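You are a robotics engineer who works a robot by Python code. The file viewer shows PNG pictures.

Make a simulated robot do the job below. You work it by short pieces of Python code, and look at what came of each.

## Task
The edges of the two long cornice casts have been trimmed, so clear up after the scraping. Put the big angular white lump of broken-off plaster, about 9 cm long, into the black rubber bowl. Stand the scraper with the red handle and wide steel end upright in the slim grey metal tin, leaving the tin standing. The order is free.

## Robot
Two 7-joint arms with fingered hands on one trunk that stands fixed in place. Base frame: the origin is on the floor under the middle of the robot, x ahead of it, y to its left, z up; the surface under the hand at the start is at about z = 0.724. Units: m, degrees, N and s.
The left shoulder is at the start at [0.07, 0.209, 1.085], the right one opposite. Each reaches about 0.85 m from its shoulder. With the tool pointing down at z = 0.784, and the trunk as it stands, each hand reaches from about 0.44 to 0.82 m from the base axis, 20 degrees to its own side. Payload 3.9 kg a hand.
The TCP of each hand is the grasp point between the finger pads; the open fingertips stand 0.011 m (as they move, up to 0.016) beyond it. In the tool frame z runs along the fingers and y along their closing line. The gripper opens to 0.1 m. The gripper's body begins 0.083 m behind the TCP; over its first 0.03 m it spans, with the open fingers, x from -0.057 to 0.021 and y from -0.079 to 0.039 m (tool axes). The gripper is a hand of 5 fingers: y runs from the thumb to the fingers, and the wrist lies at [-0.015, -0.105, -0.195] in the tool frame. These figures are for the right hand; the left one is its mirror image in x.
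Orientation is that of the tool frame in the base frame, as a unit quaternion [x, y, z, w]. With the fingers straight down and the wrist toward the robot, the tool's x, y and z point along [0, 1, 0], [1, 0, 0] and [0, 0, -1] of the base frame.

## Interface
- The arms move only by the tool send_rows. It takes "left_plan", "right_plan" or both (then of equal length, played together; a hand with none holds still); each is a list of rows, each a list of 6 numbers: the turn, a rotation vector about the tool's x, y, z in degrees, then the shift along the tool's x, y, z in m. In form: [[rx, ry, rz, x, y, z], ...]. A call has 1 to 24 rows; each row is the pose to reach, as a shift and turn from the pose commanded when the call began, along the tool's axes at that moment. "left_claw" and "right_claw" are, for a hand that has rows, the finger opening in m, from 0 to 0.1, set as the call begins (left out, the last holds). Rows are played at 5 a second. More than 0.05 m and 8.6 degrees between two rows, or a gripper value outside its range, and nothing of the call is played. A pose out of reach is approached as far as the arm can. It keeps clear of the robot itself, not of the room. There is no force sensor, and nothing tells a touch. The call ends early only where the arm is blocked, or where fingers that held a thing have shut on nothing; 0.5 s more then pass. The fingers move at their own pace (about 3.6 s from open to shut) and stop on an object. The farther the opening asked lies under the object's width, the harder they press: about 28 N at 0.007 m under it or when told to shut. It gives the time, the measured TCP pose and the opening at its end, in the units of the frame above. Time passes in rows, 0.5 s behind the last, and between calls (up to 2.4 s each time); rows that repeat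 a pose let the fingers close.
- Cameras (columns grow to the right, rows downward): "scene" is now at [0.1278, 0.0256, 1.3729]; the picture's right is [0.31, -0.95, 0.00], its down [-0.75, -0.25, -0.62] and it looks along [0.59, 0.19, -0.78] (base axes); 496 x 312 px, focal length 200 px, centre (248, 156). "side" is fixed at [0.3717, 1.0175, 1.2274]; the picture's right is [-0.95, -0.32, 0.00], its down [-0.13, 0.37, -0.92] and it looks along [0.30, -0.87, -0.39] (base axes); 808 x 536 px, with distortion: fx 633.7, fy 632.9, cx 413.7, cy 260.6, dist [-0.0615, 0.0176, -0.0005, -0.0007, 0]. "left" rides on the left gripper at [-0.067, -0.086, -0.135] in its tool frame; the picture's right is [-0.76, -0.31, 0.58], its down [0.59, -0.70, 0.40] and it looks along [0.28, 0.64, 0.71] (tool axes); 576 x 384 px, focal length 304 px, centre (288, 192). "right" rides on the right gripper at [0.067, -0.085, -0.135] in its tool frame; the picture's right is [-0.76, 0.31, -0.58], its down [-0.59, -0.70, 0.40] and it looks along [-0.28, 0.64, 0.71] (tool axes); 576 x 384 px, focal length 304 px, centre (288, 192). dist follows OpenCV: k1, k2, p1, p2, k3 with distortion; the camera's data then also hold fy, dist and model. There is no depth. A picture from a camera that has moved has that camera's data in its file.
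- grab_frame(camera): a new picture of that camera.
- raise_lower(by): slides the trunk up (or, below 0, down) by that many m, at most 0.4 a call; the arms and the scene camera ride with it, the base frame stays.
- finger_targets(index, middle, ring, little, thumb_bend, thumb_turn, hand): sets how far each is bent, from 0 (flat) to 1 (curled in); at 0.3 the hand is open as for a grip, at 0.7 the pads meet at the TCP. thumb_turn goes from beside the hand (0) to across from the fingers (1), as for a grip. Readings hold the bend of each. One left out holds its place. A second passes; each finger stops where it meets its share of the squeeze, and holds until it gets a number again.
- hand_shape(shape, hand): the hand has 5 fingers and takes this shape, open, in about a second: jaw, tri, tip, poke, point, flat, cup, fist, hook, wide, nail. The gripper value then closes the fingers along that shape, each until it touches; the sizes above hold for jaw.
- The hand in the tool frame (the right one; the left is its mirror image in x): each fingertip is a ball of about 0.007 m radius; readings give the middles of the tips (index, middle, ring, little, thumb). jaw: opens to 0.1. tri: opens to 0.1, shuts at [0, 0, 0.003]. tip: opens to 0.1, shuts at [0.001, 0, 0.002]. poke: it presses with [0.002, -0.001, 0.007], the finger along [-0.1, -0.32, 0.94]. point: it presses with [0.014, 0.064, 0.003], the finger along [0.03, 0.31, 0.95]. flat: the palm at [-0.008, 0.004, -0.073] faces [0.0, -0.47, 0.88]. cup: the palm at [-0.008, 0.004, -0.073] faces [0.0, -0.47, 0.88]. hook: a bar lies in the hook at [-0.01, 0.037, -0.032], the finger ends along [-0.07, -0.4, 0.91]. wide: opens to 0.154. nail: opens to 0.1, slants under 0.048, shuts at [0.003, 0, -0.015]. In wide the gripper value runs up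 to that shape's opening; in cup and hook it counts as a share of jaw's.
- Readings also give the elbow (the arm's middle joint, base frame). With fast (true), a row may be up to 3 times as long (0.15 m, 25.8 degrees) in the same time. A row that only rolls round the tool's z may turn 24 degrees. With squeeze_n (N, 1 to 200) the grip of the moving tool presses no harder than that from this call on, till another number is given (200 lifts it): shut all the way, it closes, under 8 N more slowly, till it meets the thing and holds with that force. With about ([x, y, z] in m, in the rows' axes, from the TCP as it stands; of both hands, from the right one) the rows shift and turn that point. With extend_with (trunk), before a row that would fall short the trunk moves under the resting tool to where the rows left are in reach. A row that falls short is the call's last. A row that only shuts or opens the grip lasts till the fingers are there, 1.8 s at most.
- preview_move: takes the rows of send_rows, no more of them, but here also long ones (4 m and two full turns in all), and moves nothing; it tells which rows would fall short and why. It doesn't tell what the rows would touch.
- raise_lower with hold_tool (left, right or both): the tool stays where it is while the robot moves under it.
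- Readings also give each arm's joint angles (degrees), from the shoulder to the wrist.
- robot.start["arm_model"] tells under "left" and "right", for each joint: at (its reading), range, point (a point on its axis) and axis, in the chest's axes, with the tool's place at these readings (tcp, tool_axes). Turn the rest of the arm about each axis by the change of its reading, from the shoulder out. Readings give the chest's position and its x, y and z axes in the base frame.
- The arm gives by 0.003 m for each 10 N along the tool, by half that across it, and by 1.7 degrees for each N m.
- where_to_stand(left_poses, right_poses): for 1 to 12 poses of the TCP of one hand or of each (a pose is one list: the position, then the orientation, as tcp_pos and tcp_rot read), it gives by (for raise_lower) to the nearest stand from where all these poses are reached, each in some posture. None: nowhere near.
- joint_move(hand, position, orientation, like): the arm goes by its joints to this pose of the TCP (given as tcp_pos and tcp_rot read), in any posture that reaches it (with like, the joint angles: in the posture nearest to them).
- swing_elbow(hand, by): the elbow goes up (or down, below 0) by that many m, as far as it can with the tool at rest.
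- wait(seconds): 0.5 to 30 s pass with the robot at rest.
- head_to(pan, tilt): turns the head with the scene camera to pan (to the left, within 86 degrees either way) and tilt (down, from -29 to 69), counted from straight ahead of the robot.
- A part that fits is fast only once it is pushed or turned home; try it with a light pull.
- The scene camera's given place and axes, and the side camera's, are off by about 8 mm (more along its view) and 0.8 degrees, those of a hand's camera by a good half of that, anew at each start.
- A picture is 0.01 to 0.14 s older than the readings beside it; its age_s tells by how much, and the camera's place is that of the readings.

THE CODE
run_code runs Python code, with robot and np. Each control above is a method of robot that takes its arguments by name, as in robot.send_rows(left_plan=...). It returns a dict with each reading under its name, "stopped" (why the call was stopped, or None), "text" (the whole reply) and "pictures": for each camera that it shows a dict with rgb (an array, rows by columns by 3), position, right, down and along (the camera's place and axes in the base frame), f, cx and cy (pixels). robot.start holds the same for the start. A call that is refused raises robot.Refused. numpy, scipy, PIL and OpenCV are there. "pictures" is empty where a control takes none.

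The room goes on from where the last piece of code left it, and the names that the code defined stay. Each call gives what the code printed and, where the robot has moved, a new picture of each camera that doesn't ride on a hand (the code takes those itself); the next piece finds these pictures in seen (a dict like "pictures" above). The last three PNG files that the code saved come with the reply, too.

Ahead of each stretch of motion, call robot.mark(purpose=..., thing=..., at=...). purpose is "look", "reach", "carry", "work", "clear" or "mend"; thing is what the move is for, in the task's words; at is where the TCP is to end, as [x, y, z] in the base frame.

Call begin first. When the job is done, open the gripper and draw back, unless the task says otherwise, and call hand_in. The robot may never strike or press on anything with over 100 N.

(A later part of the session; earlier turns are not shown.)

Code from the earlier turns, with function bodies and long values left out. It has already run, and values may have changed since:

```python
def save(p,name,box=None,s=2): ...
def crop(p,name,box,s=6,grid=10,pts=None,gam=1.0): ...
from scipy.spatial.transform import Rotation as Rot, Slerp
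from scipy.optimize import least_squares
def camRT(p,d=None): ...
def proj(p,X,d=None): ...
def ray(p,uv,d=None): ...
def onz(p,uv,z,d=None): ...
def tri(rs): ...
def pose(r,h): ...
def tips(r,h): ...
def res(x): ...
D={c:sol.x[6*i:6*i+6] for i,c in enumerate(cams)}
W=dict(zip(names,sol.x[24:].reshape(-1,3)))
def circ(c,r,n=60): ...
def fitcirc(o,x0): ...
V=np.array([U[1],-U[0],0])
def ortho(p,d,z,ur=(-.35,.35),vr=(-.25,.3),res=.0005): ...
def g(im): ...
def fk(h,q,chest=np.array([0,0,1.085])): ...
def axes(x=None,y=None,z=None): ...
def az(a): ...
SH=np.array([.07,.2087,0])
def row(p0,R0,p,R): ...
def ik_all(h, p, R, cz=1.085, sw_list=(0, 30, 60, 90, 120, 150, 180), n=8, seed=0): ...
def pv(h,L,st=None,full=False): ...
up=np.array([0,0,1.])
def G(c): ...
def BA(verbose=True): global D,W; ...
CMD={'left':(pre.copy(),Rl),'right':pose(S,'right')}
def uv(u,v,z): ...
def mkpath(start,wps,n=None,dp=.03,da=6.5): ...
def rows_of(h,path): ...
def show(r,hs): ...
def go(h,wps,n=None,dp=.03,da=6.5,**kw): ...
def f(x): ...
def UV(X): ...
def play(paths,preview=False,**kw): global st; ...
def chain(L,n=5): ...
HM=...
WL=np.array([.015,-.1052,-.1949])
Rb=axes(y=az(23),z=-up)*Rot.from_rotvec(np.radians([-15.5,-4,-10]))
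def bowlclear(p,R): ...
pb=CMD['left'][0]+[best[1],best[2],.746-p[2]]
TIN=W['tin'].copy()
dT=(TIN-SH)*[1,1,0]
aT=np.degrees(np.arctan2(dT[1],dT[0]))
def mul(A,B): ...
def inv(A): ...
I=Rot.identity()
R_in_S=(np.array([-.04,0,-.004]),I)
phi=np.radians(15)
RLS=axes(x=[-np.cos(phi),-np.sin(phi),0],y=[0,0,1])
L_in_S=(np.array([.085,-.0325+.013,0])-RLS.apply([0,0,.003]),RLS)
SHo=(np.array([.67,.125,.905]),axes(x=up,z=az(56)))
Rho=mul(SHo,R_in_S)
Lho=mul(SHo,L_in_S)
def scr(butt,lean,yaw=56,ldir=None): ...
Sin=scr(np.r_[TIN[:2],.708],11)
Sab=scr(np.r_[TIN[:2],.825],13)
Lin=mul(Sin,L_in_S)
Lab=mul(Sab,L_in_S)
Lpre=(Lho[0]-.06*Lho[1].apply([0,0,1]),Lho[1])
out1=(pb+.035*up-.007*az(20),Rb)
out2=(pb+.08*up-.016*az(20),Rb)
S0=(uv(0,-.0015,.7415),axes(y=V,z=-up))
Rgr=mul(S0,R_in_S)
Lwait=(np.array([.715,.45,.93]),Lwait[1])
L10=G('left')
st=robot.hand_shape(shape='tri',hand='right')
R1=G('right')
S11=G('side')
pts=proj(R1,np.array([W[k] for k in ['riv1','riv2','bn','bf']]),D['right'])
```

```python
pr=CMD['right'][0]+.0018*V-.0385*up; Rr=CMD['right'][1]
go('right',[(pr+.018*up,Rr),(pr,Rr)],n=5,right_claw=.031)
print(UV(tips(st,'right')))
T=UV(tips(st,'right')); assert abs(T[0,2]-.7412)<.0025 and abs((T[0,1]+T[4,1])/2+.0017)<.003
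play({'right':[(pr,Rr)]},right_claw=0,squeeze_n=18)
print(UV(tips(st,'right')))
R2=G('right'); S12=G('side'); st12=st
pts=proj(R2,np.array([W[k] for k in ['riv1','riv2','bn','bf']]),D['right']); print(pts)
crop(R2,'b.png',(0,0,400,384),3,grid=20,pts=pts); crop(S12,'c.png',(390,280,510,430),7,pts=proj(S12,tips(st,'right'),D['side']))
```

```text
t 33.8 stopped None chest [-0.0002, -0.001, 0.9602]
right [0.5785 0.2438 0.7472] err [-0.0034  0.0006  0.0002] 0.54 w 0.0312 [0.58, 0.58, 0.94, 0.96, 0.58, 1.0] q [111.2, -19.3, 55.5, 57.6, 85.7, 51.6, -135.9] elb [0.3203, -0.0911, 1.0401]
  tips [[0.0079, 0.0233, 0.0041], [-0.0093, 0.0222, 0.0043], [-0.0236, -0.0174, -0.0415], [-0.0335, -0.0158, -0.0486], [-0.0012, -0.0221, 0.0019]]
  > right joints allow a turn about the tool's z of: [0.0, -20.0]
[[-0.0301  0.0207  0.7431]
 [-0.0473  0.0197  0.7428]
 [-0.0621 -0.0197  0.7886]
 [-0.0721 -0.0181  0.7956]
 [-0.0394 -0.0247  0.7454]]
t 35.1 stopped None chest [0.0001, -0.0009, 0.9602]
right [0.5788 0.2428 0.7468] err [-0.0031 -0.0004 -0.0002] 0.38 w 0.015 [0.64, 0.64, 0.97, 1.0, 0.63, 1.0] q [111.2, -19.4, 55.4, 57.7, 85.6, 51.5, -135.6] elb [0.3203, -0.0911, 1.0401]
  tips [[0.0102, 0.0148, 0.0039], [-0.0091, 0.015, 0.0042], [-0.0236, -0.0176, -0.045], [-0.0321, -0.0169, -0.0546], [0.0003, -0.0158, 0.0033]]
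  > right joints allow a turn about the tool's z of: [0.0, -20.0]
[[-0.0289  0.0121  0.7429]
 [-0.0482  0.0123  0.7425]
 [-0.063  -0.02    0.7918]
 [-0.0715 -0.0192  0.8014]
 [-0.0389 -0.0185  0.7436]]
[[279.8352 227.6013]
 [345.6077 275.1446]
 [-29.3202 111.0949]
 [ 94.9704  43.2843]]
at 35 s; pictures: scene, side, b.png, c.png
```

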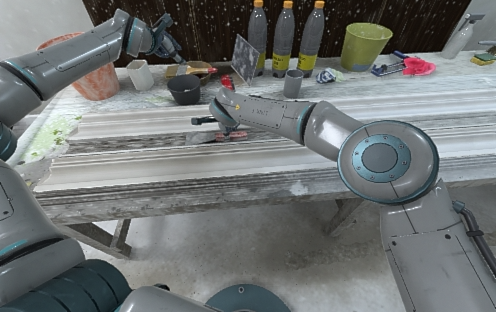

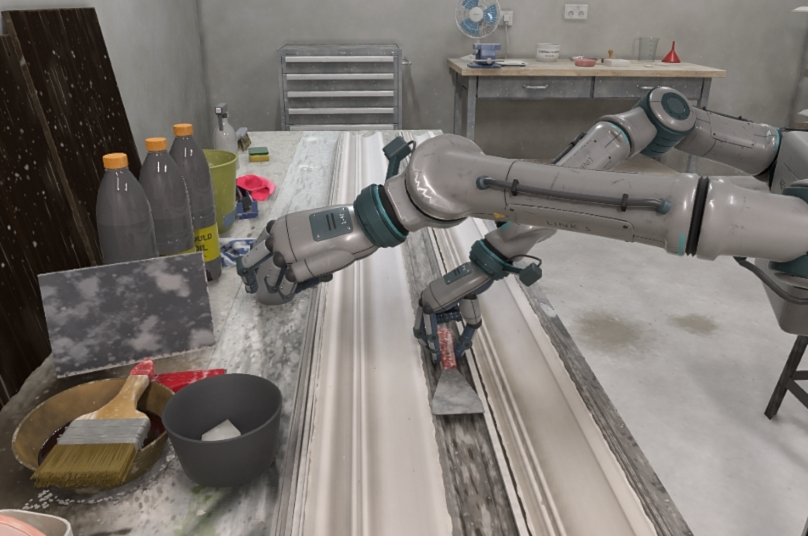

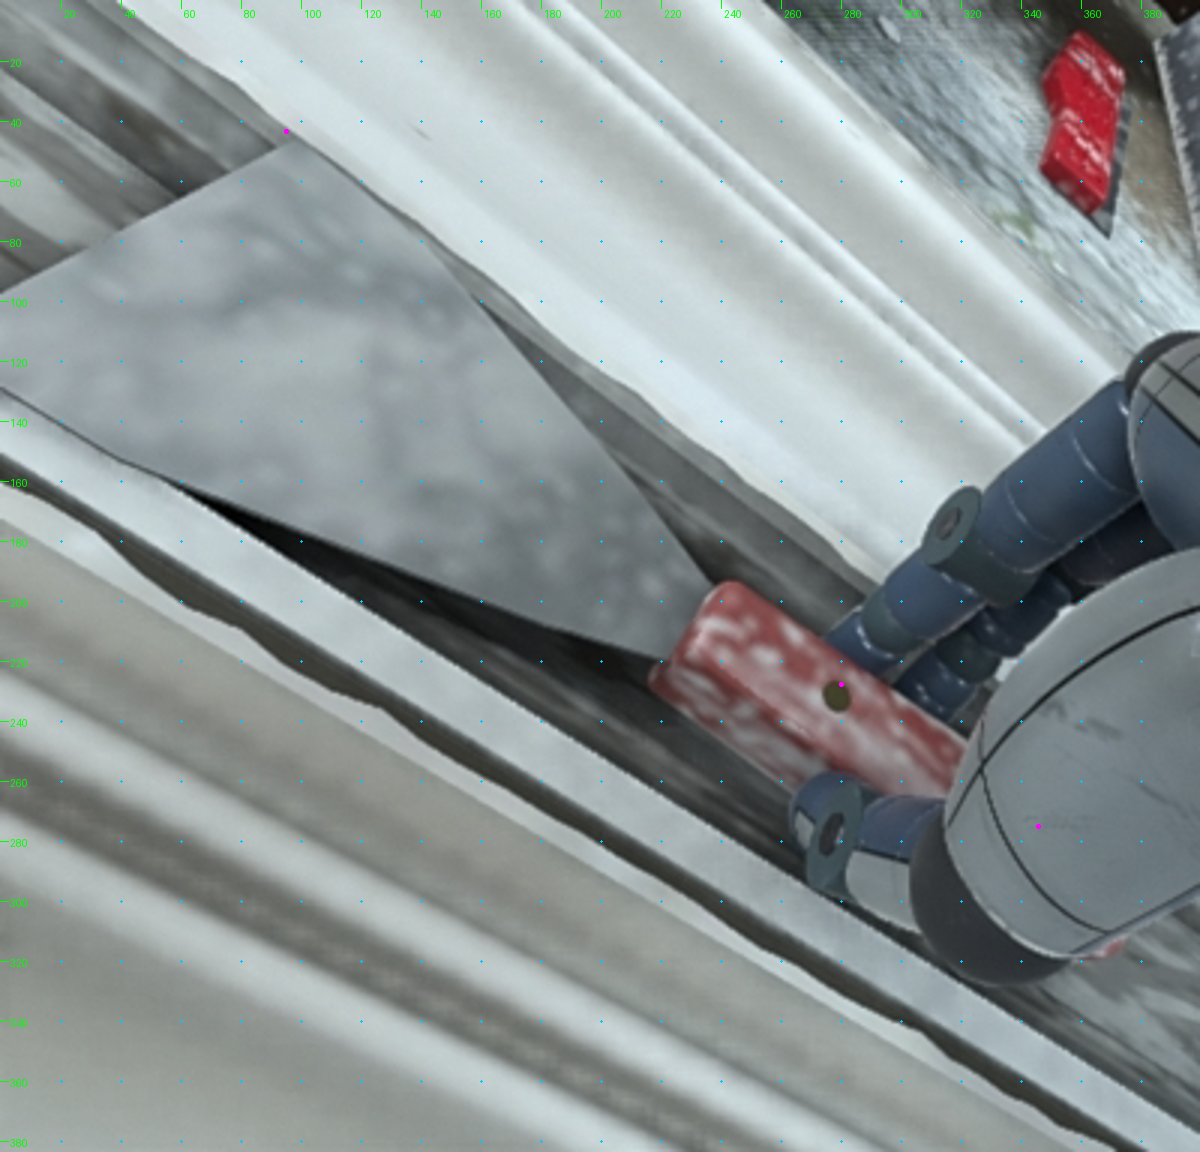

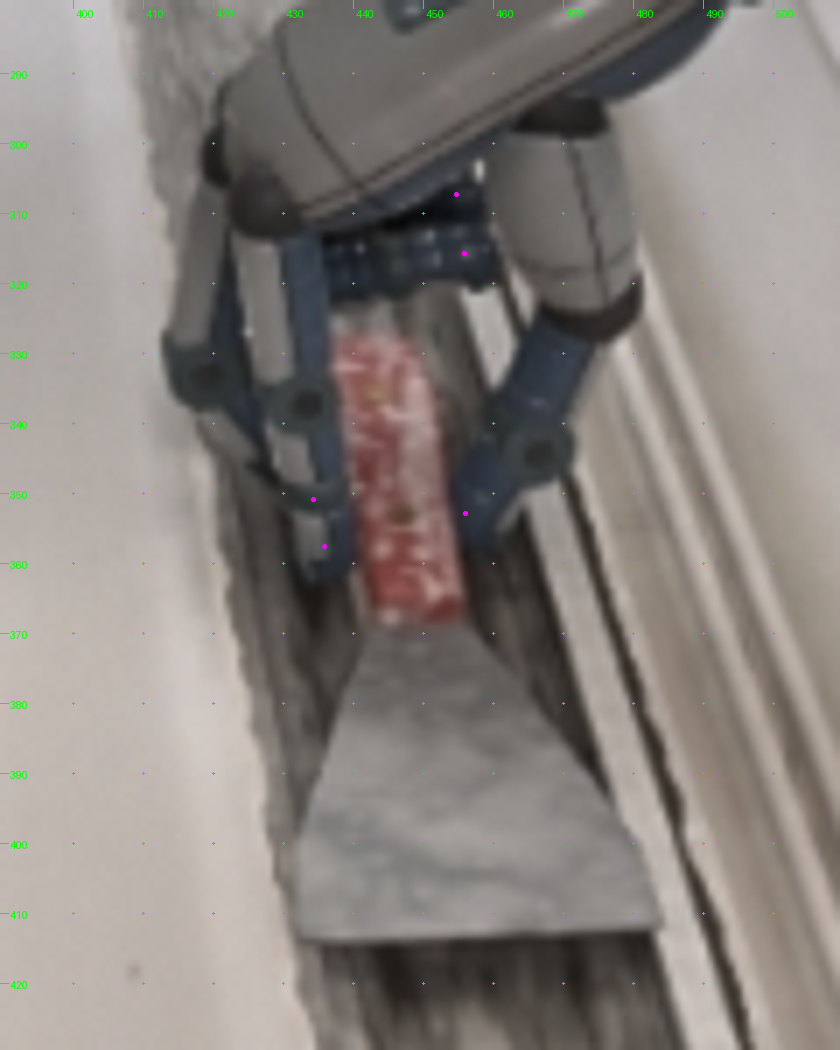

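```python
robot.mark(purpose='carry',thing='scraper with the red handle',at=list(map(float,Rho[0])))
go('right',[(pr+.02*up,Rr),(pr+.045*up+[.004,-.006,0],Rr)],n=4)
R3=G('right'); S13=G('side')
crop(R3,'b.png',(0,0,400,384),3,grid=20,pts=pts)
SP=np.vstack([np.linspace([-.105,0,0],[0,0,0],8),np.linspace([0,.01,0],[.076,.0325,0],6),np.linspace([0,-.01,0],[.076,-.0325,0],6),np.linspace([.103,-.0325,0],[.103,.0325,0],6),[[.09,-.0325,0],[.09,.0325,0]]])
HB=np.vstack([HM,chain([(.015,.03,-.08,.03),(.015,-.05,-.125,.04),(.015,-.105,-.195,.06)]),[[-.067,-.086,-.135,.025]]])
Lpre=(Lho[0]-.055*Lho[1].apply([0,0,1]),Lho[1])
n=19
PR=mkpath(CMD['right'],[Rho],n); PL=mkpath(CMD['left'],[(np.array([.63,.29,.985]),Slerp([0,1],Rot.concatenate([CMD['left'][1],Lho[1]]))(.6)),Lpre],n)
for a,b in zip(PL,PR):
    XL=a[0]+a[1].apply(HB[:,:3]); XR=b[0]+b[1].apply(HB[:,:3]*[-1,1,1]); s_=mul(b,inv(R_in_S)); XS=s_[0]+s_[1].apply(SP)
    print(round((np.linalg.norm(XL[:,None]-XR,axis=2)-HB[:,3][:,None]-HB[:,3]).min(),3),round((np.linalg.norm(XL[:,None]-XS,axis=2)-HB[:,3][:,None]).min(),3),round(XS[:,2].min(),3),round((XR[:,2]-HB[:,3]).min(),3))
play({'left':PL,'right':PR},preview=True)
```

```text
t 36.3 stopped None chest [0.0, -0.001, 0.9602]
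right [0.5839 0.2377 0.7903] err [-0.002   0.0005 -0.0017] 0.25 w 0.0143 [0.64, 0.64, 1.0, 1.0, 0.63, 1.0] q [114.9, -17.1, 58.6, 58.0, 87.8, 55.3, -141.0] elb [0.3205, -0.1002, 1.0572]
  tips [[0.0102, 0.0148, 0.0039], [-0.0091, 0.015, 0.0042], [-0.0226, -0.0191, -0.0555], [-0.0317, -0.0166, -0.0632], [0.0003, -0.0158, 0.0033]]
  > right joints allow a turn about the tool's z of: [0.0, -20.0]
0.138 0.168 0.788 0.78
0.137 0.154 0.787 0.781
0.136 0.137 0.787 0.781
0.136 0.12 0.786 0.781
0.137 0.099 0.785 0.782
0.139 0.078 0.784 0.782
0.141 0.059 0.782 0.783
0.141 0.044 0.782 0.784
0.133 0.035 0.781 0.785
0.125 0.029 0.781 0.786
0.117 0.021 0.781 0.788
0.11 0.014 0.782 0.791
0.105 0.014 0.784 0.794
0.101 0.021 0.786 0.797
0.096 0.026 0.789 0.801
0.091 0.03 0.792 0.804
0.087 0.034 0.795 0.798
0.084 0.034 0.798 0.793
0.081 0.035 0.8 0.79
[19, 19] every row is in reach
at 36 s; pictures: scene, side, b.png
```

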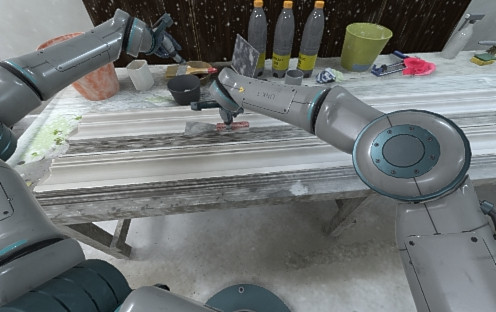

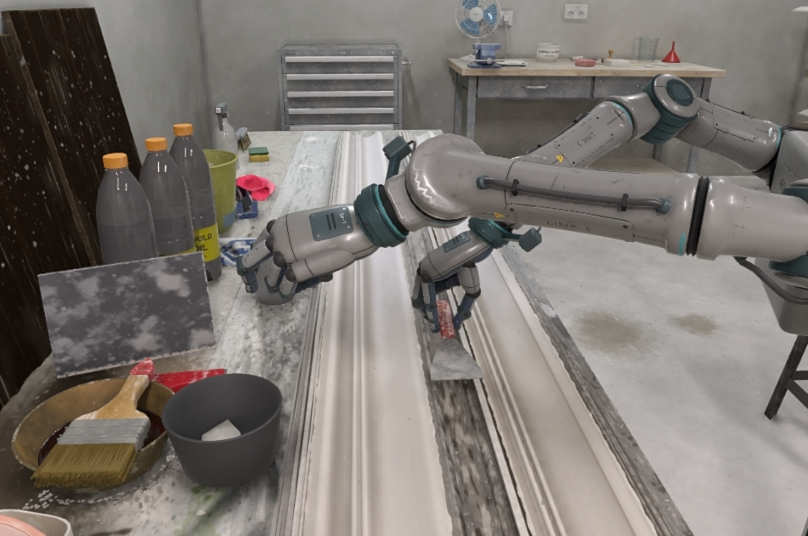

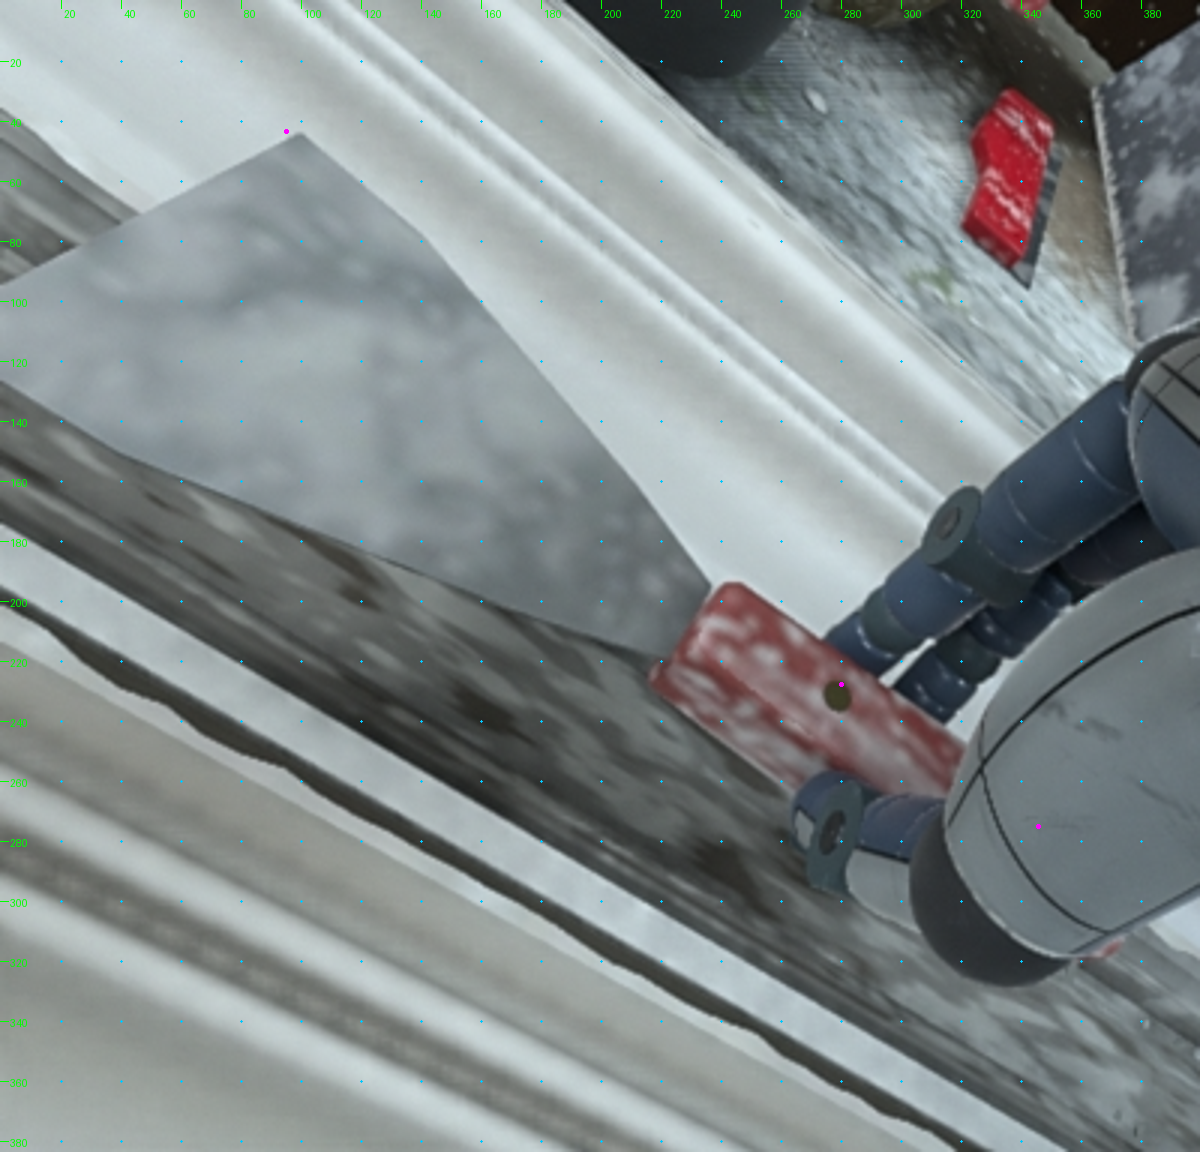

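```python
PR=mkpath(CMD['right'],[Rho],18); PR+= [PR[-1]]*4
PL=[CMD['left']]*3+mkpath(CMD['left'],[(np.array([.63,.29,.985]),Slerp([0,1],Rot.concatenate([CMD['left'][1],Lho[1]]))(.6)),Lpre],19)
def clr(PL,PR):
    o=[]
    for a,b in zip(PL,PR):
        XL=a[0]+a[1].apply(HB[:,:3]); s_=mul(b,inv(R_in_S)); XS=s_[0]+s_[1].apply(SP); o.append((np.linalg.norm(XL[:,None]-XS,axis=2)-HB[:,3][:,None]).min())
    return min(o)
print(clr(PL,PR)); assert clr(PL,PR)>.028
play({'left':PL,'right':PR},left_claw=.036)
L14=G('left'); R14=G('right'); S14=G('side'); C14=G('scene'); st14=st
Sx=mul(pose(st,'right'),inv(R_in_S)); XS=Sx[0]+Sx[1].apply(SP)
crop(L14,'a.png',(0,0,576,384),2,grid=40,pts=proj(L14,XS,D['left'])); crop(S14,'b.png',(300,80,540,300),5,grid=20,pts=proj(S14,XS,D['side'])); crop(R14,'c.png',(0,0,576,384),2,grid=40,pts=proj(R14,XS,D['right']))
```

```text
0.03478641287580914
t 41.1 stopped None chest [-0.0006, 0.0012, 0.9599]
left [0.604  0.1675 1.006 ] err [-0.0034  0.0003  0.001 ] 0.38 w 0.0372 [0.56, 0.56, 0.94, 0.96, 0.56, 1.0] q [139.7, 63.8, 52.9, 128.5, 12.4, 70.7, -29.5] elb [0.1782, 0.458, 1.0614]
  tips [[-0.0093, 0.0248, 0.0036], [0.009, 0.0255, 0.0031], [0.0237, -0.0173, -0.0409], [0.0331, -0.0158, -0.0487], [0.0001, -0.0266, 0.0026]]
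right [0.6665 0.1212 0.8641] err [-0.0013 -0.0005 -0.0009] 0.29 w 0.0128 [0.64, 0.64, 1.0, 1.0, 0.63, 1.0] q [83.2, 21.5, 80.3, 93.3, -33.1, 64.2, -2.8] elb [0.3457, -0.29, 0.9229]
  tips [[0.0085, 0.0129, 0.0039], [-0.0091, 0.015, 0.0042], [-0.0226, -0.0191, -0.0555], [-0.0317, -0.0166, -0.0632], [0.0002, -0.0167, 0.0025]]
  > left joints allow a turn about the tool's z of: [270.0, -230.0]
  > right joints allow a turn about the tool's z of: [280.0, -330.0]
at 41 s; pictures: scene, side, a.png, b.png, c.png
```

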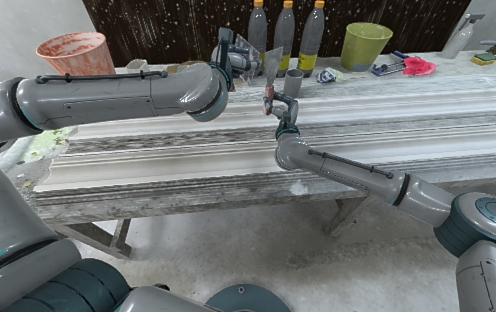

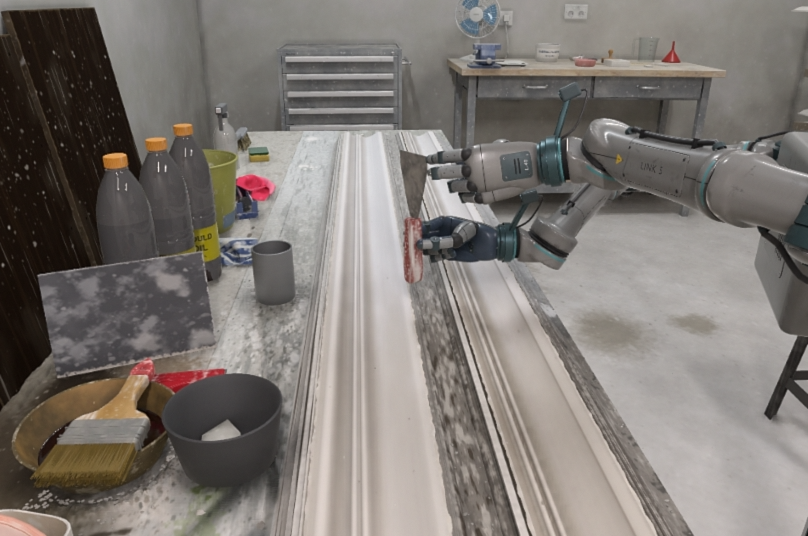

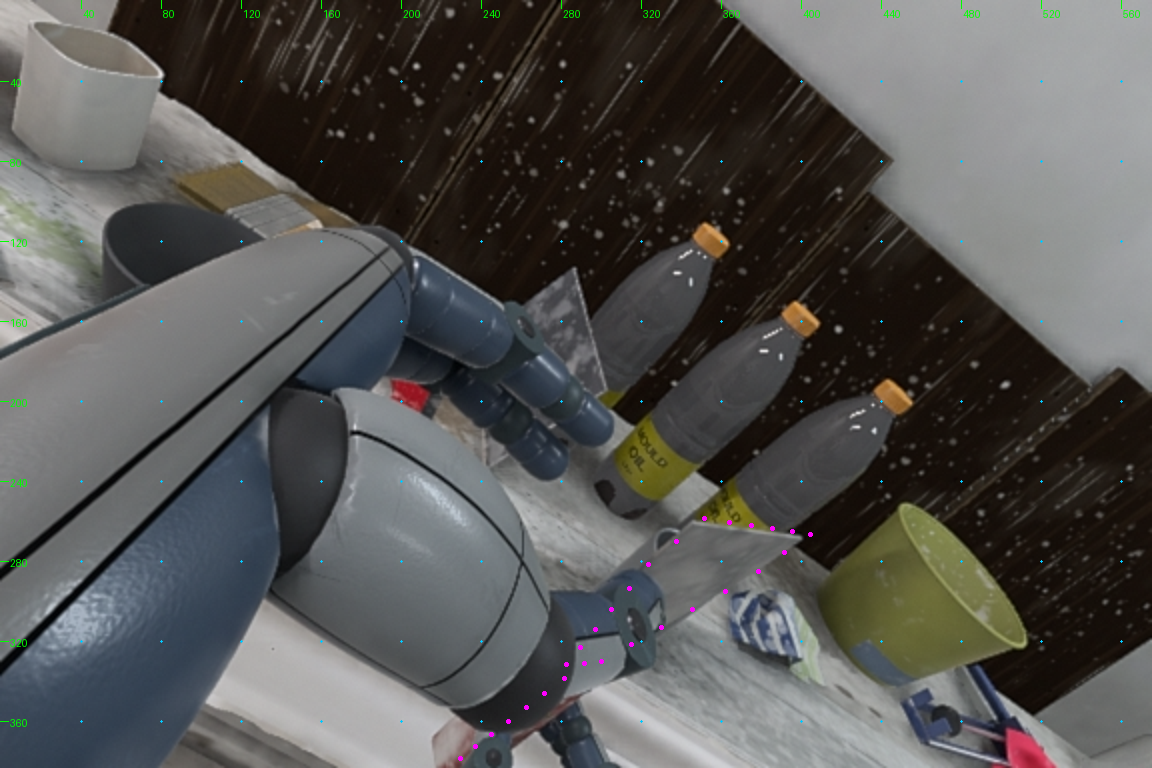

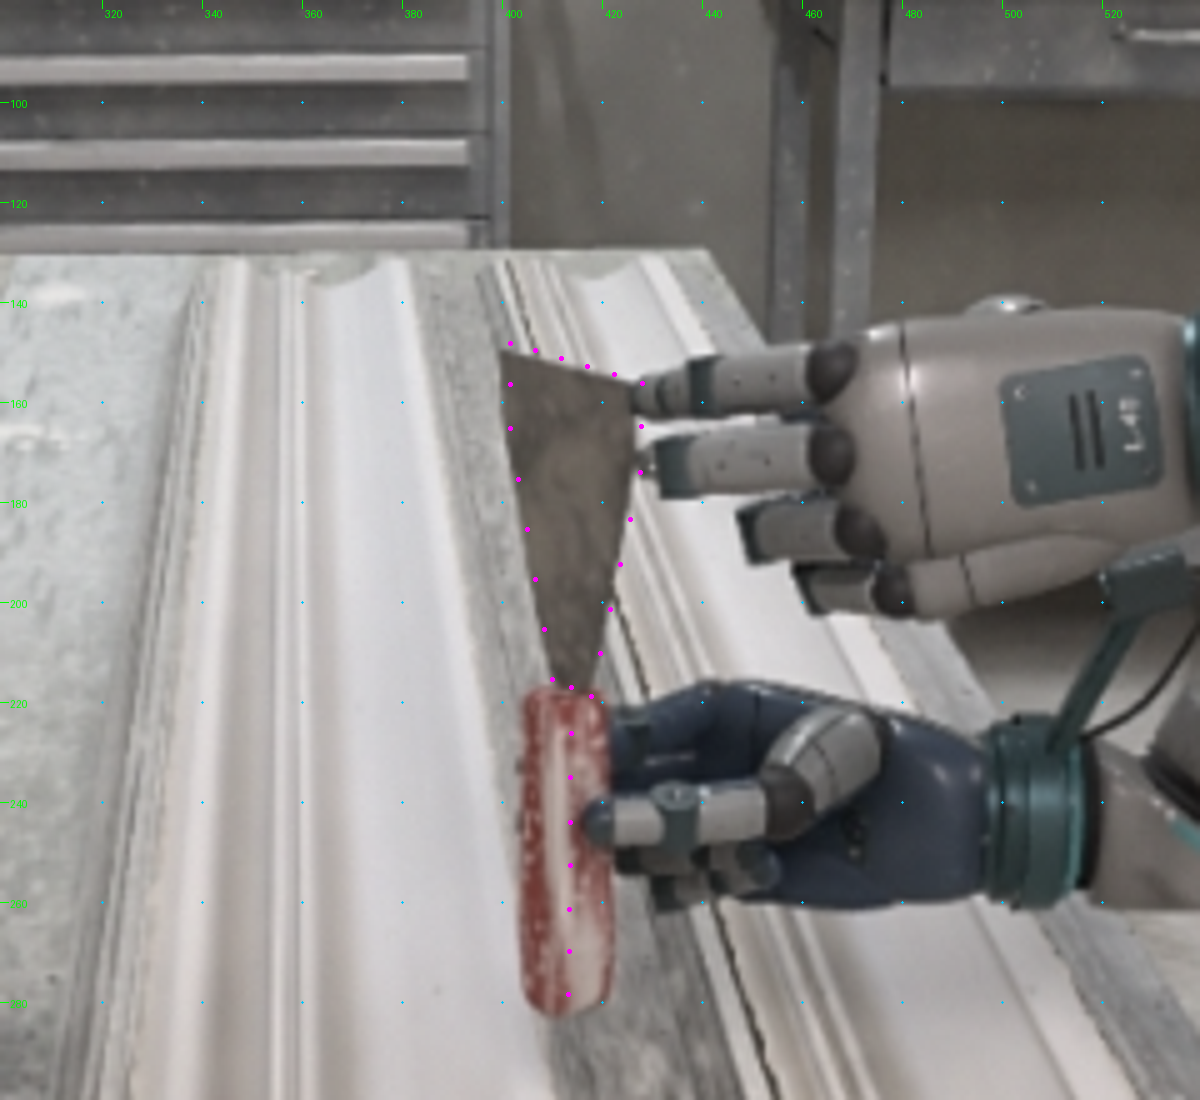

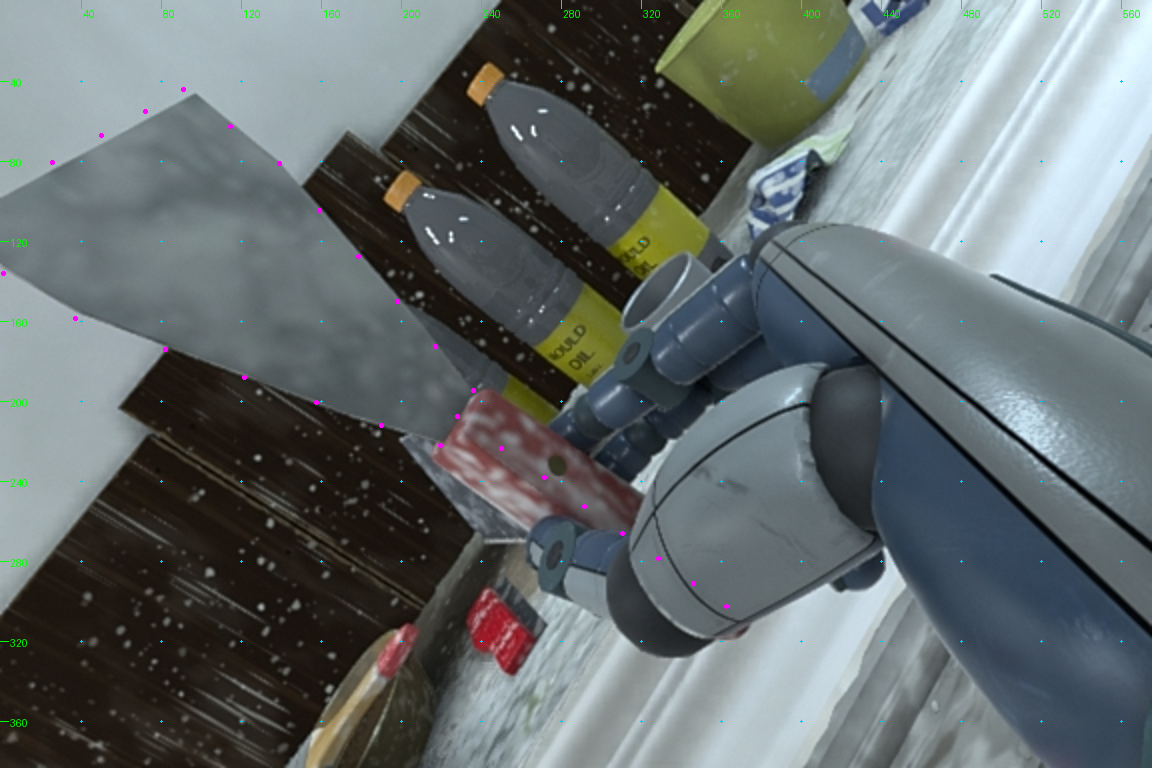

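```python
SK=dict(tf=[.103,.0325,0],tn=[.103,-.0325,0],riv=[-.0267,0,-.009],sf=[.076,.0325,0],sn=[.076,-.0325,0],butt=[-.105,0,0],neck=[0,0,0])
def fitS(o,S_):
    def f(x):
        T=mul(S_,(x[3:],Rot.from_rotvec(x[:3])))
        return np.r_[np.concatenate([(proj(p,T[0]+T[1].apply(SK[k]),D[c])[0]-q)*(.4 if k in('butt','neck','sf','sn') else 1) for c,p,oo in o for k,q in oo.items()]),x[:3]/.1,x[3:]/.01]
    s=least_squares(f,np.zeros(6),x_scale=.01); print(np.degrees(s.x[:3]),s.x[3:],np.round(s.fun[:-6],1)); return mul(S_,(s.x[3:],Rot.from_rotvec(s.x[:3])))
Sx=fitS([('left',L14,dict(tn=(346.5,259.7),tf=(400,268))),('side',S14,dict(tf=(399.5,149.3),tn=(426.3,156.5),butt=(411.5,278.5))),('right',R14,dict(tf=(97.5,46.5),riv=(278,232)))],Sx)
def corr(h,T):
    p,R=pose(st,h); return (T[0]+CMD[h][0]-p,T[1])
L_in_S=(np.array([.0845,-.0325+.0135,0])-RLS.apply([0,0,.003]),RLS)
Lg=mul(Sx,L_in_S); print(Lg[0])
robot.mark(purpose='reach',thing='scraper with the red handle',at=list(map(float,Lg[0])))
go('left',[corr('left',Lg)],n=6,left_claw=.022)
print(Sx[1].inv().apply(tips(st,'left')-Sx[0]))
L15=G('left'); R15=G('right'); S15=G('side'); save(L15,'a.png'); save(R15,'c.png')
```

```text
[-1.1886  0.6833 -0.5586] [-0.0029  0.0018  0.0024] [ 1.2 -0.6  2.4  0.   1.5  0.4  0.2  1.8 -0.5  0.6 -0.3  1.7  0.3  0.1]
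[0.6523 0.1373 0.9863]
t 42.7 stopped None chest [-0.0007, 0.0012, 0.9599]
left [0.6525 0.1382 0.9851] err [-0.0032  0.0012 -0.0002] 0.35 w 0.0207 [0.65, 0.67, 0.95, 0.98, 0.65, 1.0] q [131.7, 52.3, 54.0, 118.8, 7.8, 68.4, -20.8] elb [0.2301, 0.4211, 1.0752]
  tips [[-0.0081, 0.0158, 0.0036], [0.0089, 0.0124, 0.0019], [0.0244, -0.0181, -0.0434], [0.0316, -0.017, -0.0517], [-0.0005, -0.0073, -0.0012]]
  > left joints allow a turn about the tool's z of: [360.0, -250.0]
[[ 0.0909 -0.0168  0.0167]
 [ 0.0749 -0.0227  0.0132]
 [ 0.0716 -0.0704 -0.0174]
 [ 0.0667 -0.0803 -0.0164]
 [ 0.0848 -0.0233 -0.0064]]
at 43 s; pictures: scene, side, a.png, c.png
```

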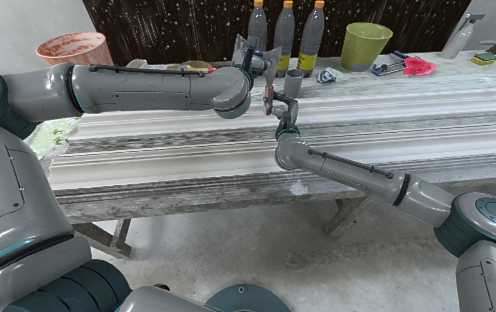

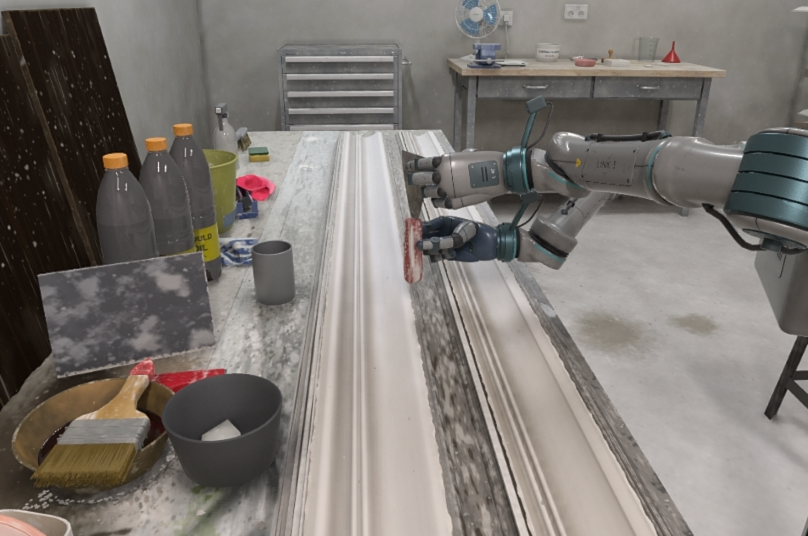

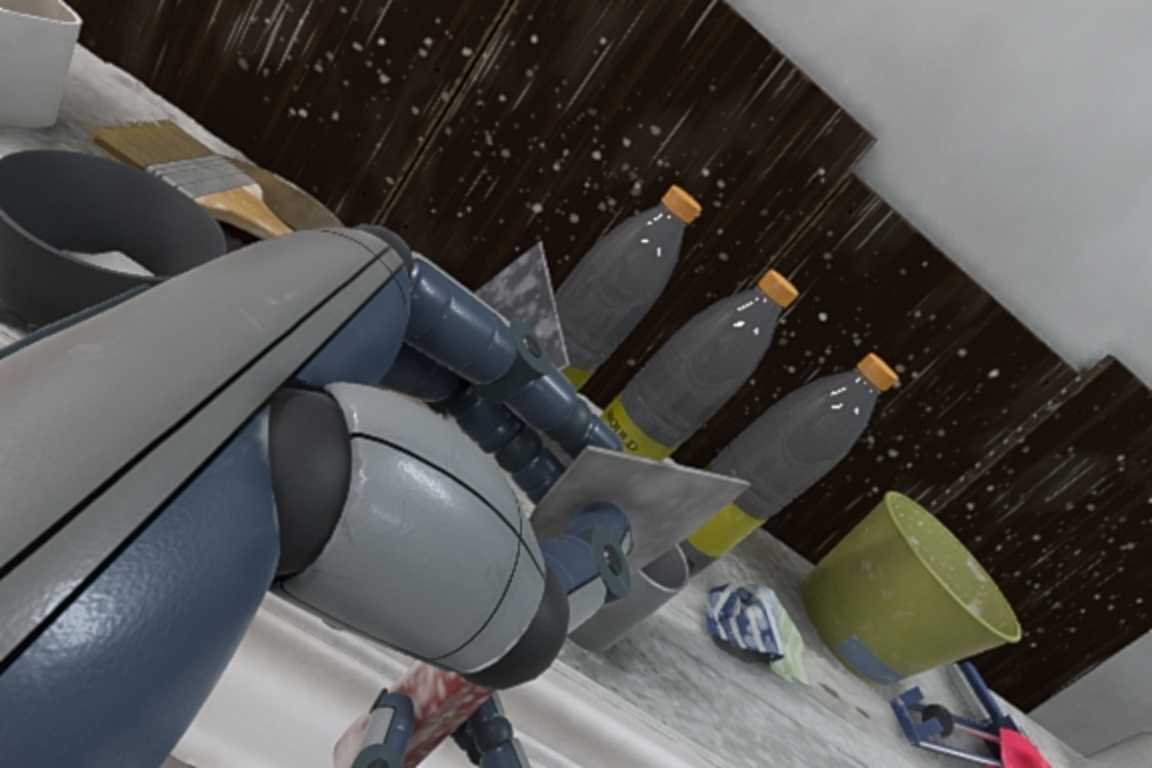

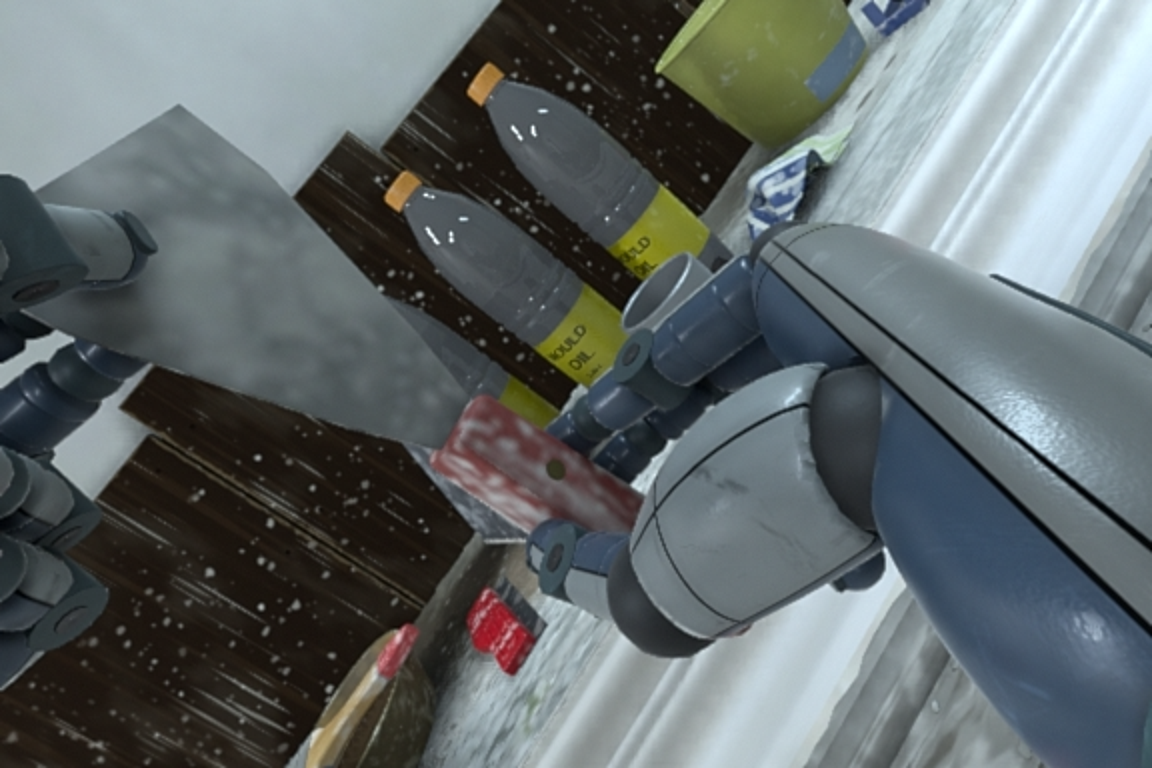

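```python
print(st['right_fingertips'],st['right_gripper_width'])
play({'left':[CMD['left']]},left_claw=0,squeeze_n=26)
print(st['right_fingertips'],st['right_gripper_width'])
L16=G('left'); R16=G('right'); S16=G('side'); crop(L16,'a.png',(150,150,420,384),4); crop(R16,'c.png',(0,20,340,300),3,grid=20); crop(S16,'b.png',(370,130,490,300),6)
```

```text
[[0.0083, 0.0128, 0.0027], [-0.0096, 0.0134, 0.0037], [-0.0225, -0.0201, -0.0549], [-0.0317, -0.0166, -0.0632], [-0.0003, -0.0168, 0.0037]] 0.0123
t 44.0 stopped None chest [-0.0006, 0.0012, 0.9599]
left [0.6526 0.1383 0.985 ] err [-0.0031  0.0013 -0.0003] 0.51 w 0.0 [0.71, 0.71, 0.95, 0.97, 0.71, 1.0] q [131.7, 52.7, 54.1, 118.8, 7.9, 67.6, -20.8] elb [0.2279, 0.4196, 1.0717]
  tips [[-0.0081, 0.0053, 0.001], [0.0133, 0.0051, 0.0027], [0.0244, -0.0169, -0.0422], [0.0328, -0.0168, -0.0518], [-0.0001, -0.0062, 0.0017]]
  > left joints allow a turn about the tool's z of: [360.0, -250.0]
[[0.0083, 0.0128, 0.0027], [-0.0096, 0.0134, 0.0037], [-0.0225, -0.0201, -0.0549], [-0.0317, -0.0166, -0.0632], [0.0, -0.0173, 0.0026]] 0.0123
at 44 s; pictures: scene, side, a.png, c.png, b.png
```

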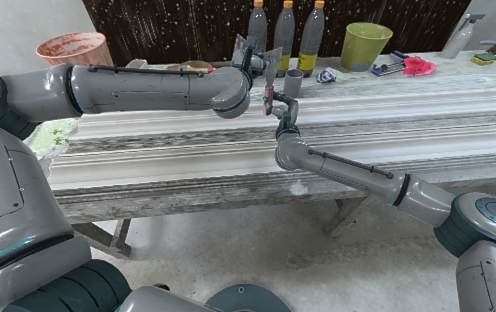

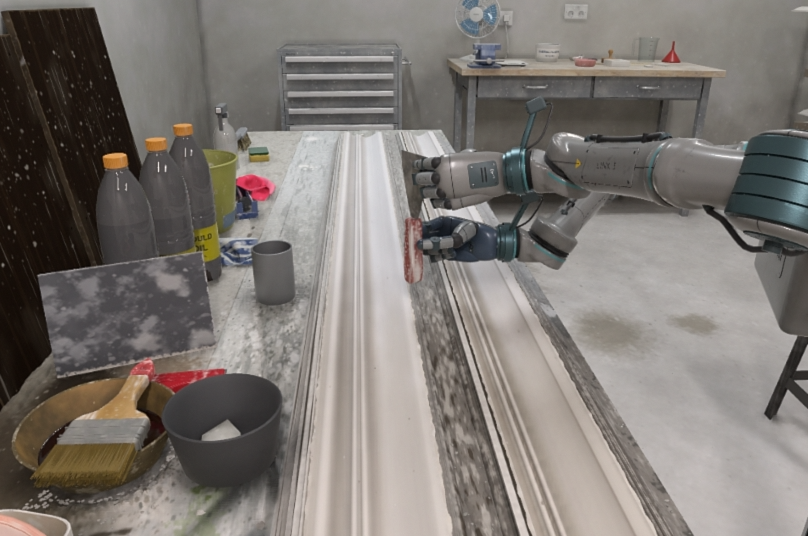

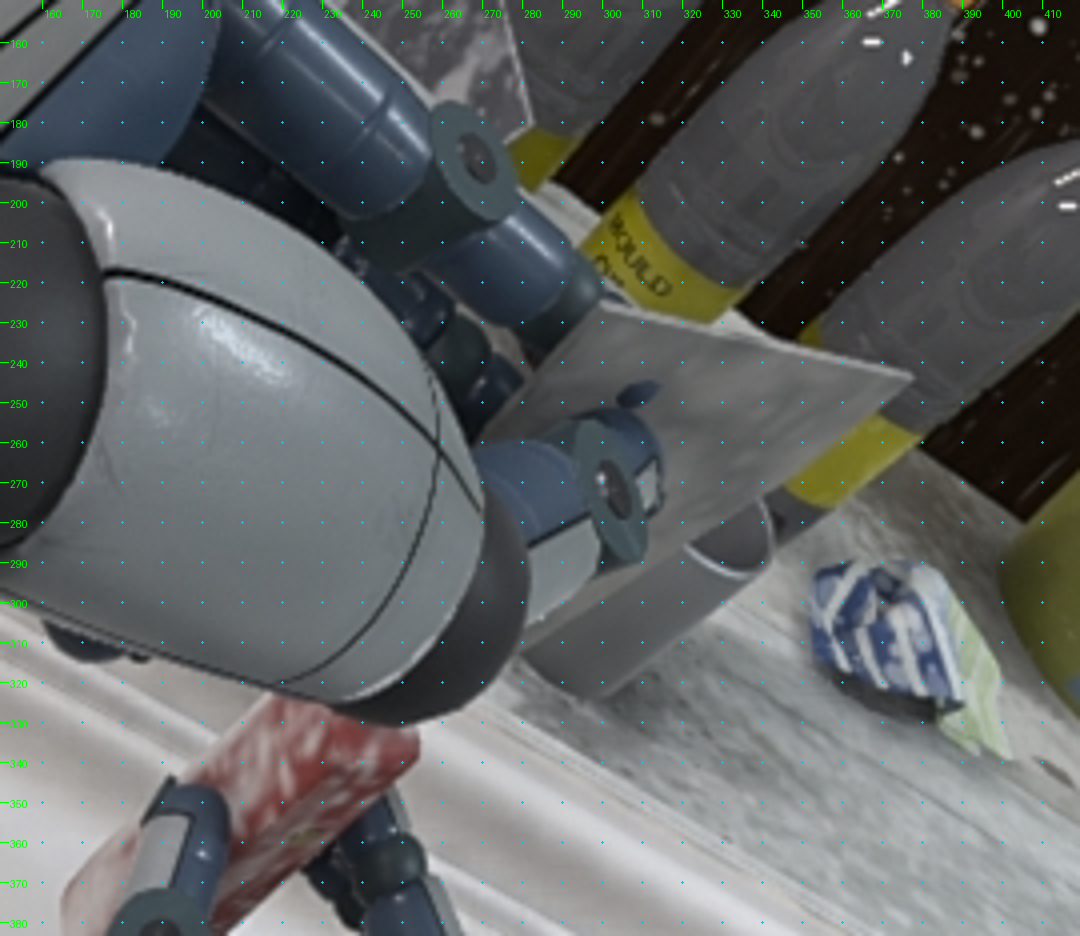

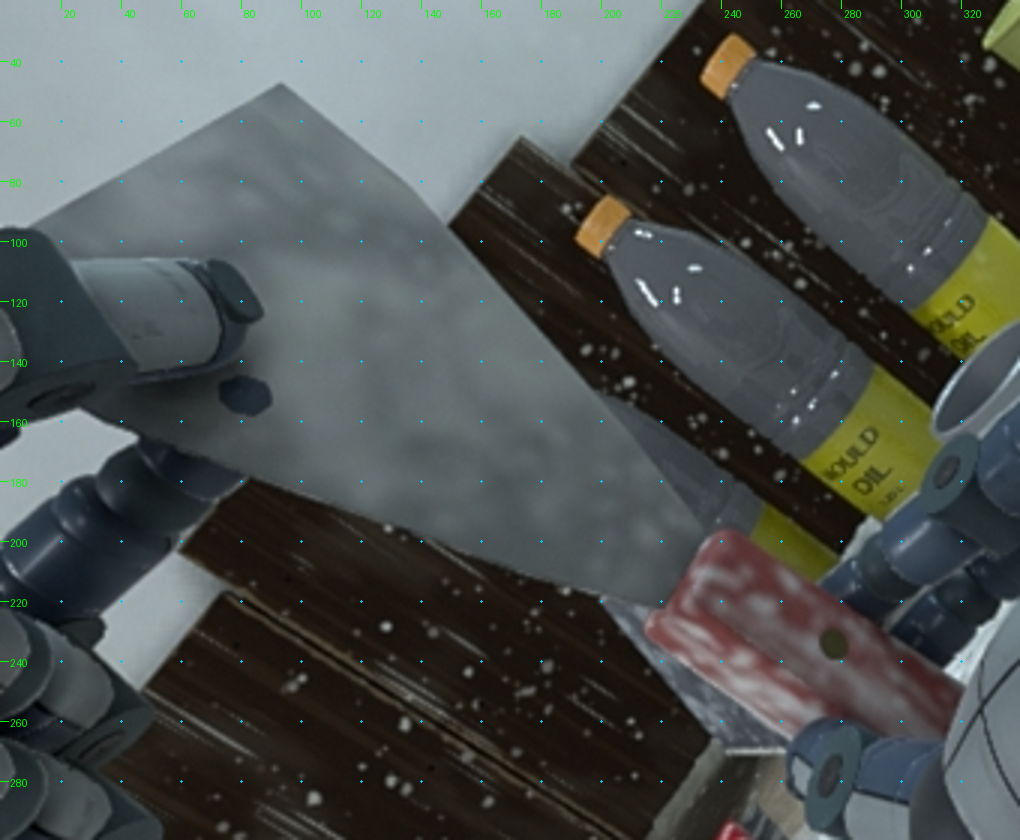

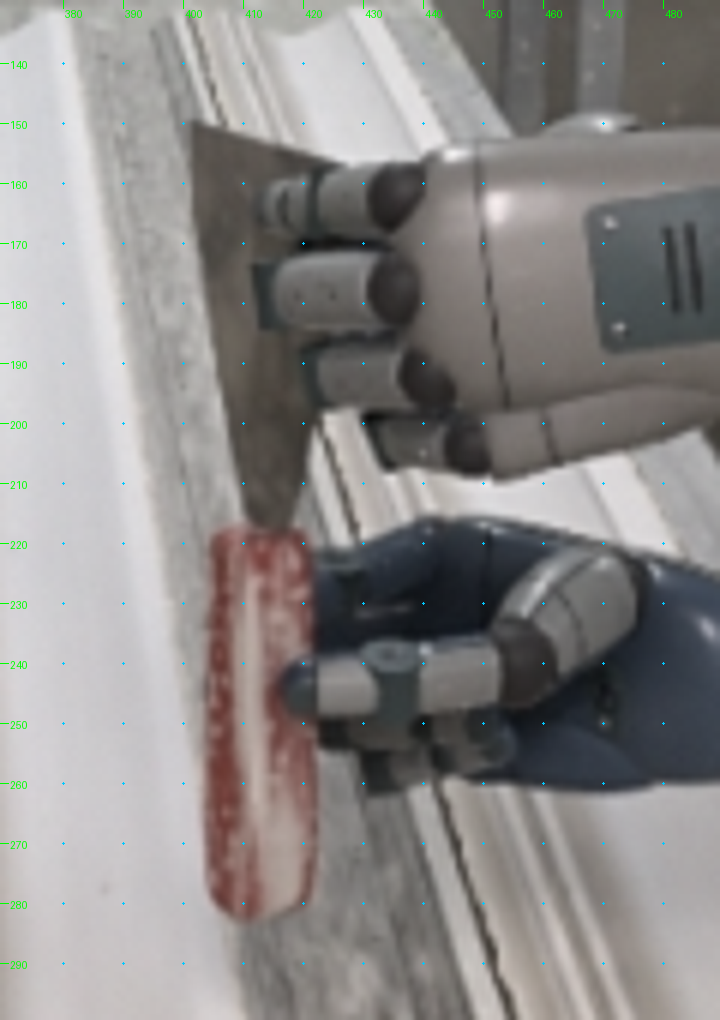

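```python
Rback=(np.array([.56,-.09,.88]),Rot.from_rotvec(-np.radians(15)*up)*CMD['right'][1])
robot.mark(purpose='clear',thing='scraper with the red handle',at=list(map(float,Rback[0])))
play({'right':[CMD['right']]},right_claw=.048)
print(st['left_fingertips'],st['left_bend'])
L17=G('left'); R17=G('right'); S17=G('side'); C17=G('scene'); crop(L17,'a.png',(150,150,420,384),4); crop(R17,'c.png',(0,20,400,350),3,grid=20); crop(S17,'b.png',(370,130,490,300),6)
```

```text
t 45.5 stopped None chest [-0.0006, 0.0012, 0.9599]
right [0.6665 0.1212 0.8643] err [-0.0013 -0.0005 -0.0007] 0.28 w 0.0494 [0.5, 0.51, 0.94, 0.96, 0.51, 1.0] q [83.2, 21.5, 80.3, 93.3, -33.0, 64.1, -2.8] elb [0.3457, -0.29, 0.9229]
  tips [[0.0082, 0.0309, 0.0045], [-0.0095, 0.0311, 0.0043], [-0.0237, -0.0176, -0.0421], [-0.0344, -0.0142, -0.0501], [0.0002, -0.0322, 0.003]]
  > right joints allow a turn about the tool's z of: [280.0, -330.0]
[[-0.0111, 0.0041, 0.0008], [0.0093, 0.0039, 0.0026], [0.0229, -0.0185, -0.0548], [0.0315, -0.0172, -0.0633], [-0.0021, -0.0057, 0.0018]] [0.71, 0.71, 1.0, 1.0, 0.71, 1.0]
at 45 s; pictures: scene, side, a.png, c.png, b.png
```

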